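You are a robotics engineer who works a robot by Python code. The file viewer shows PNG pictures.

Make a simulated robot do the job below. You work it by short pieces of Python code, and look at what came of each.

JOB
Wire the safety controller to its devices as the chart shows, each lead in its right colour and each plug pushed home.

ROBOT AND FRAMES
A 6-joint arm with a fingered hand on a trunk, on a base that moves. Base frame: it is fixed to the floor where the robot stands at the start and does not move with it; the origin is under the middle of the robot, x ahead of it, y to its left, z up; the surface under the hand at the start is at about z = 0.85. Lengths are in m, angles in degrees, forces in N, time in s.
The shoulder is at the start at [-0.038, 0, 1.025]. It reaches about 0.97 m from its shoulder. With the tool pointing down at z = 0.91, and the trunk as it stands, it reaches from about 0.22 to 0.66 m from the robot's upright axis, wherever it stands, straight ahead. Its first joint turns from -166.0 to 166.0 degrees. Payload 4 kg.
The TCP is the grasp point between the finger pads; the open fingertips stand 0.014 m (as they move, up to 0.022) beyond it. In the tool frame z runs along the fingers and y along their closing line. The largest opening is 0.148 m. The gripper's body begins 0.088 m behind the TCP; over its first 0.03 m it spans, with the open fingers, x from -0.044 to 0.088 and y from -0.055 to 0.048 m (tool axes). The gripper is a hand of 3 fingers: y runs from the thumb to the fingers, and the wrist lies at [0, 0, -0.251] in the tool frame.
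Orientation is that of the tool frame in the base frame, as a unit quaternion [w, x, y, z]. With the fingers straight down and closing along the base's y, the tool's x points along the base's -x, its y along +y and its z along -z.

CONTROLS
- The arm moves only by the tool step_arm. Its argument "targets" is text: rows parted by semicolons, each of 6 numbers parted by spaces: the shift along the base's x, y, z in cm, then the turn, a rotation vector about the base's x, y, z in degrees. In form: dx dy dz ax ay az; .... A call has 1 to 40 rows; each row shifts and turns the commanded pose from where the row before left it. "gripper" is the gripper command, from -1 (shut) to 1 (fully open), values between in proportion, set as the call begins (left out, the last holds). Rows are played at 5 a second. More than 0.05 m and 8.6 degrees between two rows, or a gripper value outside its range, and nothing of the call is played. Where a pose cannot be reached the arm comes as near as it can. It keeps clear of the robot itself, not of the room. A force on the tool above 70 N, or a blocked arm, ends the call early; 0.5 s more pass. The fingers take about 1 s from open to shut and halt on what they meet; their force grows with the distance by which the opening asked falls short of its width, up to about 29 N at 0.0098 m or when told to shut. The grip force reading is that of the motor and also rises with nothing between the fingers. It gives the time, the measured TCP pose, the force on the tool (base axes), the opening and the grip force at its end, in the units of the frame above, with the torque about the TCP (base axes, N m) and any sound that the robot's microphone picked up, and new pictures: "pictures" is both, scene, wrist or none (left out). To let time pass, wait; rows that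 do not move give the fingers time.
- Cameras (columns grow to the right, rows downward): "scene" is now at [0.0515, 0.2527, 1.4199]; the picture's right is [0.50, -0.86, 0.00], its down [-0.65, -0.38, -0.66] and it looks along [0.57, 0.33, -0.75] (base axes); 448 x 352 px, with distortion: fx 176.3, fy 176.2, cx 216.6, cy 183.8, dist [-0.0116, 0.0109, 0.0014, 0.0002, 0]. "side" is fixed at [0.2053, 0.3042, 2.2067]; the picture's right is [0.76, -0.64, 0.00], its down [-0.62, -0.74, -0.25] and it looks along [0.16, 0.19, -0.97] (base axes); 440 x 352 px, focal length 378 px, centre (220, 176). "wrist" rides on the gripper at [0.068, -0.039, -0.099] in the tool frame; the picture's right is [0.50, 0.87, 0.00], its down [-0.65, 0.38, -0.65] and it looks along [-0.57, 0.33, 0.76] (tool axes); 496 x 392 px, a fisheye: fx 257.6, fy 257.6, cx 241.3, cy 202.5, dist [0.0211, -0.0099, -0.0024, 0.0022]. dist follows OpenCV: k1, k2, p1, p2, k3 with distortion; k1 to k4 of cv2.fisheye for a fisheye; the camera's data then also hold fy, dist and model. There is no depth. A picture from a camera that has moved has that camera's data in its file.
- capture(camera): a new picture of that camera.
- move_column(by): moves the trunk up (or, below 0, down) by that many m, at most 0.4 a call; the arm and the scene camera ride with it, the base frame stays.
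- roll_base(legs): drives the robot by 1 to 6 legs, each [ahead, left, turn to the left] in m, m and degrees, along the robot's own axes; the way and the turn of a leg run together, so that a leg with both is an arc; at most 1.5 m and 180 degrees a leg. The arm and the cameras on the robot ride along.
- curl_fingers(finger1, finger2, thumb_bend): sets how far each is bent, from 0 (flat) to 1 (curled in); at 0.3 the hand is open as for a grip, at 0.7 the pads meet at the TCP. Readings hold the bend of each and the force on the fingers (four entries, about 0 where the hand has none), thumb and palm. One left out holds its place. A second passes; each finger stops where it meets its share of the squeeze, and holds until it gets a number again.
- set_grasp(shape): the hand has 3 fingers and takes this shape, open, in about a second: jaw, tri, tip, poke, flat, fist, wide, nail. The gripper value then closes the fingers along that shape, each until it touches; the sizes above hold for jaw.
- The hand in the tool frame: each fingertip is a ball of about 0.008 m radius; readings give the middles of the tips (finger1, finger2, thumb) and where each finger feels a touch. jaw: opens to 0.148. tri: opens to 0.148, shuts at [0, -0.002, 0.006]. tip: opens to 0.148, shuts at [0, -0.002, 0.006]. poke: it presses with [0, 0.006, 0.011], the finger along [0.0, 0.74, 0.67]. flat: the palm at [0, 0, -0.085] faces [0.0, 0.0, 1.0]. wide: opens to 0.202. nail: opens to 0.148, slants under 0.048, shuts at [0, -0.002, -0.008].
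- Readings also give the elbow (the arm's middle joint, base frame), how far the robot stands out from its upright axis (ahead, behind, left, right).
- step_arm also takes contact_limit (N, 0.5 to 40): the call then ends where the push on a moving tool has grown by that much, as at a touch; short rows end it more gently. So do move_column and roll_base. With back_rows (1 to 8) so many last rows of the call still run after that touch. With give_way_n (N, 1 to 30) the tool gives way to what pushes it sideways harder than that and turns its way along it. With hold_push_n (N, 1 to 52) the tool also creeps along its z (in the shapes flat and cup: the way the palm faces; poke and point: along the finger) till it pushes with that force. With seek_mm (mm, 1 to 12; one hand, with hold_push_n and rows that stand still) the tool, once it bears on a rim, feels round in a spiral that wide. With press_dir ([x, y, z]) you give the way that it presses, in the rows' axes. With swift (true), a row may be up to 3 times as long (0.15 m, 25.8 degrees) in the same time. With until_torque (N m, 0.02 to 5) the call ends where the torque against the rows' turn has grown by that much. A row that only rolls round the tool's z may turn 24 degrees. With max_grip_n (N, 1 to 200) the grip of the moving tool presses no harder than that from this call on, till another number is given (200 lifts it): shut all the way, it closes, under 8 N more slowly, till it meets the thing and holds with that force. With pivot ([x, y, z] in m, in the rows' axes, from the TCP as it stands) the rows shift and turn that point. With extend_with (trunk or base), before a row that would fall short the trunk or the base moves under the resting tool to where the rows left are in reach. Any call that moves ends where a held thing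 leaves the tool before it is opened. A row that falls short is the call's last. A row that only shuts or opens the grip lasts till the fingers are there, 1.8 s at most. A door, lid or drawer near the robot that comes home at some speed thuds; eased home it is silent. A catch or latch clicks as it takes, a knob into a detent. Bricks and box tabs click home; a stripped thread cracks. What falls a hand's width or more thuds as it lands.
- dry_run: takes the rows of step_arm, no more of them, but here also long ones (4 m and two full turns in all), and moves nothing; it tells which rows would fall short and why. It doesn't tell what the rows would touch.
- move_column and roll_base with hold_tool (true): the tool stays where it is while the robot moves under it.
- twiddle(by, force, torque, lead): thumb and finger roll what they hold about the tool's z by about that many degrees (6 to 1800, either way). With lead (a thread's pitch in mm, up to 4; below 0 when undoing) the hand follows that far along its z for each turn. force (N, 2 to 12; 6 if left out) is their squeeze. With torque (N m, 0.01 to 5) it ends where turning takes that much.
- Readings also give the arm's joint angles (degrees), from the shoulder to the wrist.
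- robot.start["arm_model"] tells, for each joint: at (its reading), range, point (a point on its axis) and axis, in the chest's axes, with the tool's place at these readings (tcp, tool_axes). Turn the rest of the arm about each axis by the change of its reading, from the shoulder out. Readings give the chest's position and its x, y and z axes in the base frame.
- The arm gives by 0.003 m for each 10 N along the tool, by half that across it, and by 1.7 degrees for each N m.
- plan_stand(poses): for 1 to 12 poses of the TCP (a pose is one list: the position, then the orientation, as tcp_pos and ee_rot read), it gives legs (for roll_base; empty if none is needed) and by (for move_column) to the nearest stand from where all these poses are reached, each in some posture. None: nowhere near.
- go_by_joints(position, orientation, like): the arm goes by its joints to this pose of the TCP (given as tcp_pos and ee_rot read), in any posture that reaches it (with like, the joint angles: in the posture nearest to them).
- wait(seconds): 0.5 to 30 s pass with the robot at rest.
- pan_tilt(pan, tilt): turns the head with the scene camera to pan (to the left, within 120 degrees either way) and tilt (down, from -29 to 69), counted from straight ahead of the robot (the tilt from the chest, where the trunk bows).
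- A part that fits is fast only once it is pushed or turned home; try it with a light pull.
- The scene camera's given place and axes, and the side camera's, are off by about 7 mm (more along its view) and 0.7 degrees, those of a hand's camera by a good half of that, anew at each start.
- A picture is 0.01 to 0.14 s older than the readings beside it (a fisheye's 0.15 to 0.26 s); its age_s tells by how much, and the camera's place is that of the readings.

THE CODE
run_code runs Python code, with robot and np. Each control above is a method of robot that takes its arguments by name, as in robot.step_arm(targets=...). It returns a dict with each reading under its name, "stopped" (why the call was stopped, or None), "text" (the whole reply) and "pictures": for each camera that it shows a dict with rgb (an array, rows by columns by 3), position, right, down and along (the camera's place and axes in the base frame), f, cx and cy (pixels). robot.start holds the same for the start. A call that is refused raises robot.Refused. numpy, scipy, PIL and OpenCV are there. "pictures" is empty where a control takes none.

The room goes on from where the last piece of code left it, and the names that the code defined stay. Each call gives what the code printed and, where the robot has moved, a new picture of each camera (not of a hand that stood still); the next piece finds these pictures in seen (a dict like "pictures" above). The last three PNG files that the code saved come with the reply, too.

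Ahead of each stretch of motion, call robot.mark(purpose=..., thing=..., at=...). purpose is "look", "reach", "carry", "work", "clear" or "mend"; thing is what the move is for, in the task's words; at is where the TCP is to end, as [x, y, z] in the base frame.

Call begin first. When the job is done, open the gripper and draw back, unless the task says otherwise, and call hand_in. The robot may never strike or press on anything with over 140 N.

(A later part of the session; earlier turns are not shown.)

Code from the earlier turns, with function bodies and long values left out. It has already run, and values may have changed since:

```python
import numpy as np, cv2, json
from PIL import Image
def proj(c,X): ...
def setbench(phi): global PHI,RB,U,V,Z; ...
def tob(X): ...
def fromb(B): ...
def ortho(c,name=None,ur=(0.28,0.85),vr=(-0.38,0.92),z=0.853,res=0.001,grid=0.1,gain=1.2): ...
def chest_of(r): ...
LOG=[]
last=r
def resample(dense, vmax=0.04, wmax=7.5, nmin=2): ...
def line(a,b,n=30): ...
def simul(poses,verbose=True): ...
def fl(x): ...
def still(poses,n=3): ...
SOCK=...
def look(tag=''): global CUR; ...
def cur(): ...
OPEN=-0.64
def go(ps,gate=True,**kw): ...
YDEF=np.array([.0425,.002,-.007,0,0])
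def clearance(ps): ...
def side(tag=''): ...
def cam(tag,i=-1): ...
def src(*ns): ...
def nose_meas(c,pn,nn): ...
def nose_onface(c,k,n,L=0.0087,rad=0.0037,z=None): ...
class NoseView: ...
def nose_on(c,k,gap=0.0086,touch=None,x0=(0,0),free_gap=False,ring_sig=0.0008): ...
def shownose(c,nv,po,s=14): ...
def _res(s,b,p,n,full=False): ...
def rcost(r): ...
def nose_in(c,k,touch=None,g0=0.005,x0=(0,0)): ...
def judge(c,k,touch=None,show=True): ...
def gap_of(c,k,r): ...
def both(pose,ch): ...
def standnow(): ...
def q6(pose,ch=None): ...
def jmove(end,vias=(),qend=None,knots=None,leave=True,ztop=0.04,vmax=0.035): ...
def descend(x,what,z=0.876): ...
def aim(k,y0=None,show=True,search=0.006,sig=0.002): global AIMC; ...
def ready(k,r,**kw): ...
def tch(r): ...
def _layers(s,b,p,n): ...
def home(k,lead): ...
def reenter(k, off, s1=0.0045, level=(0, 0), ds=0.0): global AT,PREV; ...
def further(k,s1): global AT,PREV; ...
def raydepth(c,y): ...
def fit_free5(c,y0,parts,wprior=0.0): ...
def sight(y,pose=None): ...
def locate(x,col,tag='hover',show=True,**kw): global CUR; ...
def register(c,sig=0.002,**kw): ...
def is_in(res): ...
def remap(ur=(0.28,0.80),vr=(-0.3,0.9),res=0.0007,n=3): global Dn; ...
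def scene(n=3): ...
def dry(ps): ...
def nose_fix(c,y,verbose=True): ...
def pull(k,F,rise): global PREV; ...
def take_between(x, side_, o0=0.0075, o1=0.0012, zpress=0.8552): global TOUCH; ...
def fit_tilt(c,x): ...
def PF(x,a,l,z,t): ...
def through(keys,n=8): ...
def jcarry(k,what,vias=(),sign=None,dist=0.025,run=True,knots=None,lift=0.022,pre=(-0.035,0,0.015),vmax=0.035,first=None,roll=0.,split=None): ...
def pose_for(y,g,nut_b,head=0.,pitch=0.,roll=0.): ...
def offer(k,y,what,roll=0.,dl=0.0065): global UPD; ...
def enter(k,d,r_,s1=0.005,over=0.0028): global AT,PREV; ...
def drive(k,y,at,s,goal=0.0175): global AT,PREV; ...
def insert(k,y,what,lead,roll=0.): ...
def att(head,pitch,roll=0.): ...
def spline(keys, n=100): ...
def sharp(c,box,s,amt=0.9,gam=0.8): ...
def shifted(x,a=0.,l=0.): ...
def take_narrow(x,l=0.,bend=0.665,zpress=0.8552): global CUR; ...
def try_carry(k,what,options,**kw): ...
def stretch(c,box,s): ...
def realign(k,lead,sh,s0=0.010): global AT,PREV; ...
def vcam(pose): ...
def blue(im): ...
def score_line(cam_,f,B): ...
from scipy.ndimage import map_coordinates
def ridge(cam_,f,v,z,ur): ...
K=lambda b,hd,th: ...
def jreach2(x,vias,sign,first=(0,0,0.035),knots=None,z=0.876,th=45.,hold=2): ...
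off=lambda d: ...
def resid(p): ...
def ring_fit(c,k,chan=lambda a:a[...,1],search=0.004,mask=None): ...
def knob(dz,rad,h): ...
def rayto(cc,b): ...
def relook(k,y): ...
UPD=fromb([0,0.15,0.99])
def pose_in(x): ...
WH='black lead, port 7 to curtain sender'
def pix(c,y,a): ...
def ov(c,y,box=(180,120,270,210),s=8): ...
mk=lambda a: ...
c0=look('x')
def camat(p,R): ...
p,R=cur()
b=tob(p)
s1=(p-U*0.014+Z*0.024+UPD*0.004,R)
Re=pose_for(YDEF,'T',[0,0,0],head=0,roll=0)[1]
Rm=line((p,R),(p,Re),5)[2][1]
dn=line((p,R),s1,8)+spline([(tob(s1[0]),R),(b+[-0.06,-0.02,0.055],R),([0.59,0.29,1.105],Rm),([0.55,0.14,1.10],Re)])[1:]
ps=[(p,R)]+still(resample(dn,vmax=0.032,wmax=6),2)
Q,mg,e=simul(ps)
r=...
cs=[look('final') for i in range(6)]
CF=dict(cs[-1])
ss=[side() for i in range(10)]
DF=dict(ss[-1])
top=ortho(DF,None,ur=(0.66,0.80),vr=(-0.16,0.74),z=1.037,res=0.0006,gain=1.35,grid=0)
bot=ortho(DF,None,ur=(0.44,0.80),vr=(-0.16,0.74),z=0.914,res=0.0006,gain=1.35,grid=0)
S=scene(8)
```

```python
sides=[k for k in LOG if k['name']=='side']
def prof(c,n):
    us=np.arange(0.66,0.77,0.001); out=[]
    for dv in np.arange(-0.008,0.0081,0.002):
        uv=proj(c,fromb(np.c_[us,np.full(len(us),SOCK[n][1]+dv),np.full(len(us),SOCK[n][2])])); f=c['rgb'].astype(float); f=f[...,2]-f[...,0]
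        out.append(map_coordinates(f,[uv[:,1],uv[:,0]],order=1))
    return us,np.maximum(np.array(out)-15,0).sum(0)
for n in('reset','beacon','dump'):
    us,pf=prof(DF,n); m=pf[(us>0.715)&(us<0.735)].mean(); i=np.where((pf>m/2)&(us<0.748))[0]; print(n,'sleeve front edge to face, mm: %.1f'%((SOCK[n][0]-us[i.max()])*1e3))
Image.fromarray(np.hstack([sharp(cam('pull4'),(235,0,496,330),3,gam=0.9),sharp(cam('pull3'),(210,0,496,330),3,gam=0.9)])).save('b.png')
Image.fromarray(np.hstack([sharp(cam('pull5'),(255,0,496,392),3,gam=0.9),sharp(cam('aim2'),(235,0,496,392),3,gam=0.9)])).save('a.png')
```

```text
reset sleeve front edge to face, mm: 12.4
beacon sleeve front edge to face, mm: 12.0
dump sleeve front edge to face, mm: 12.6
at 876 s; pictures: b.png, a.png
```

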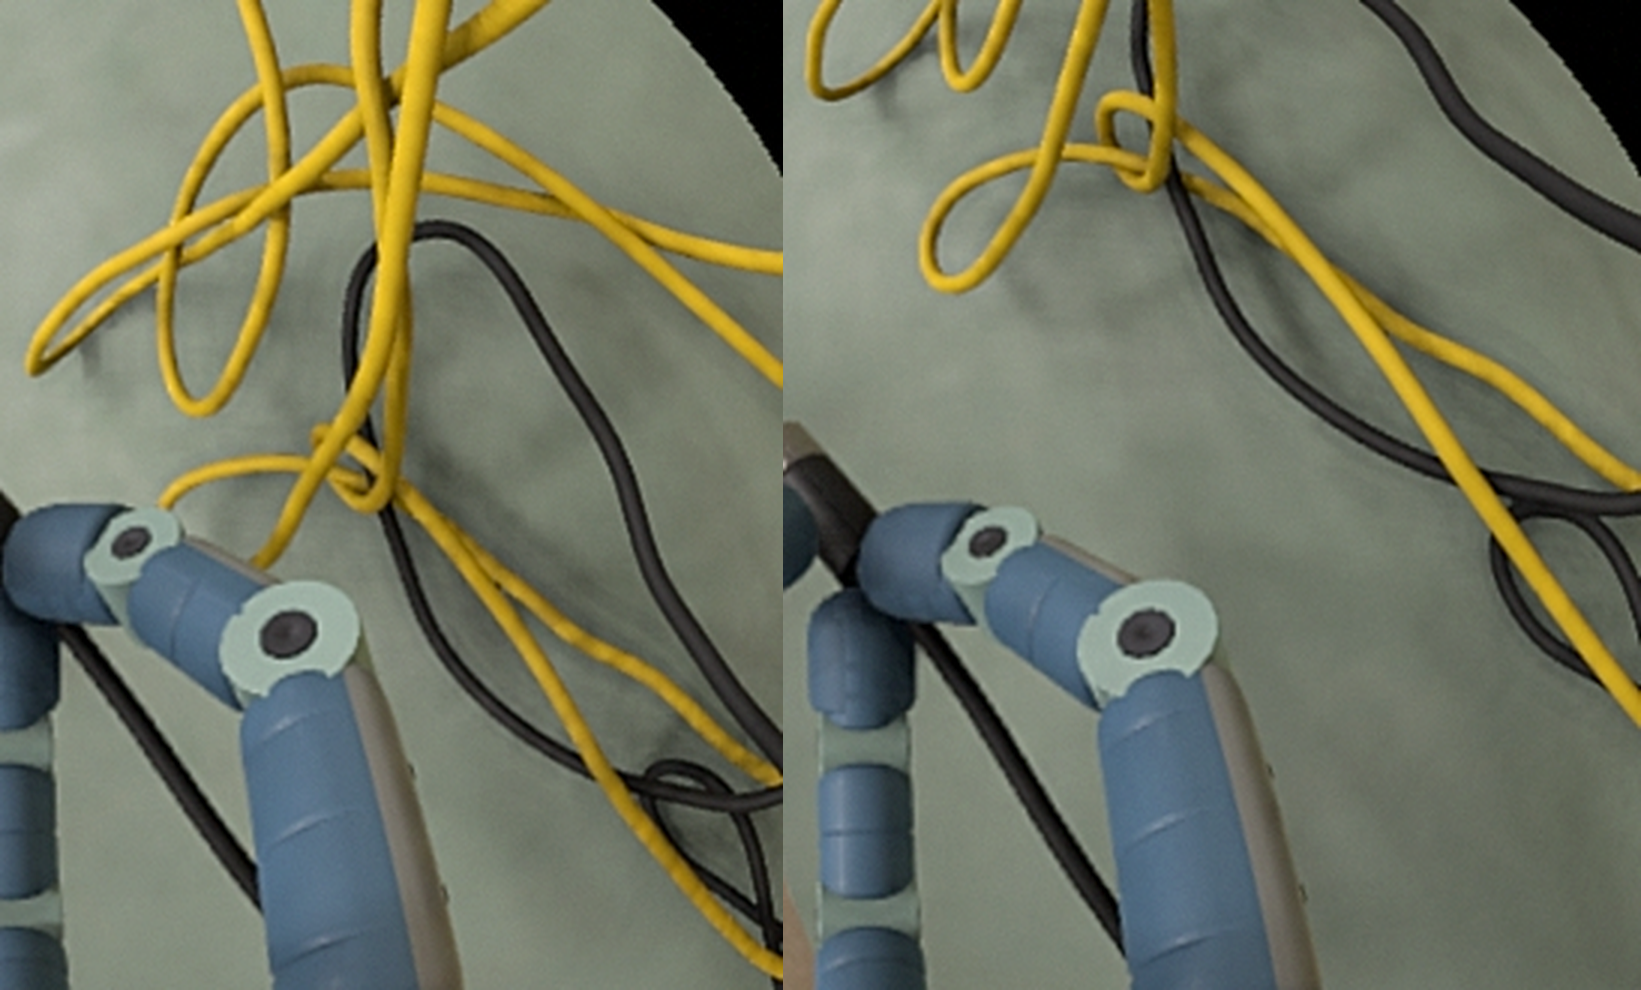

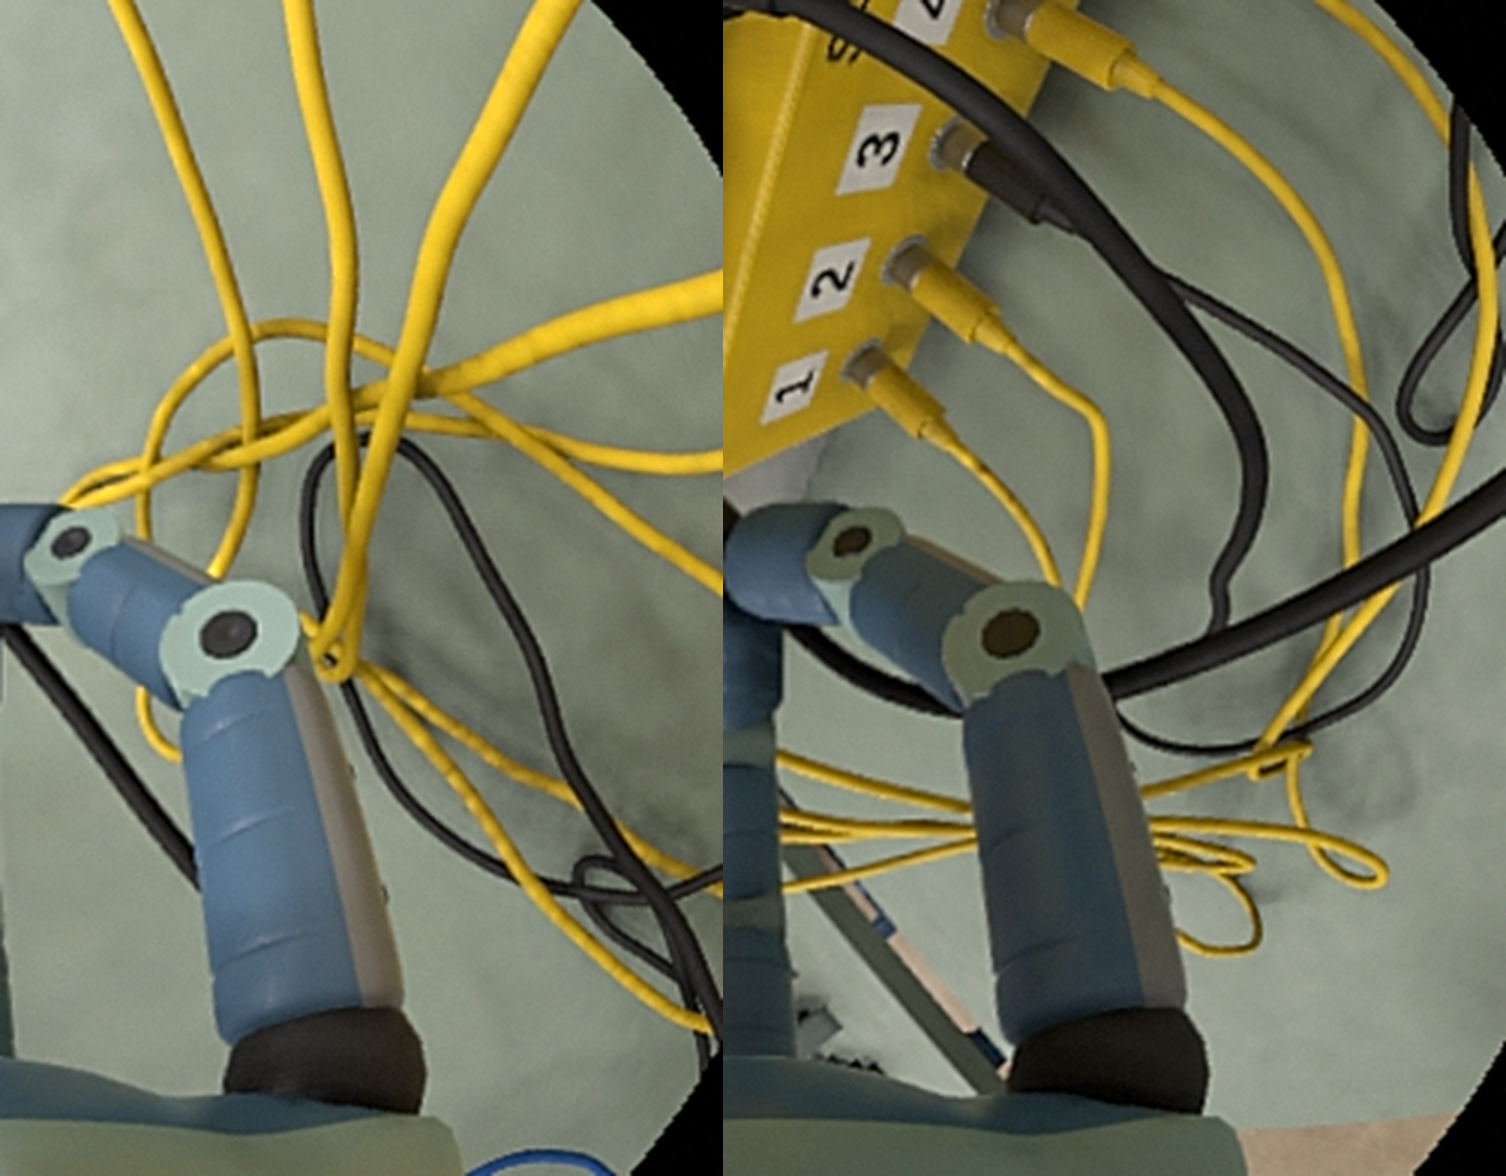

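Request:
hand_in()

```text
Handed in.
```

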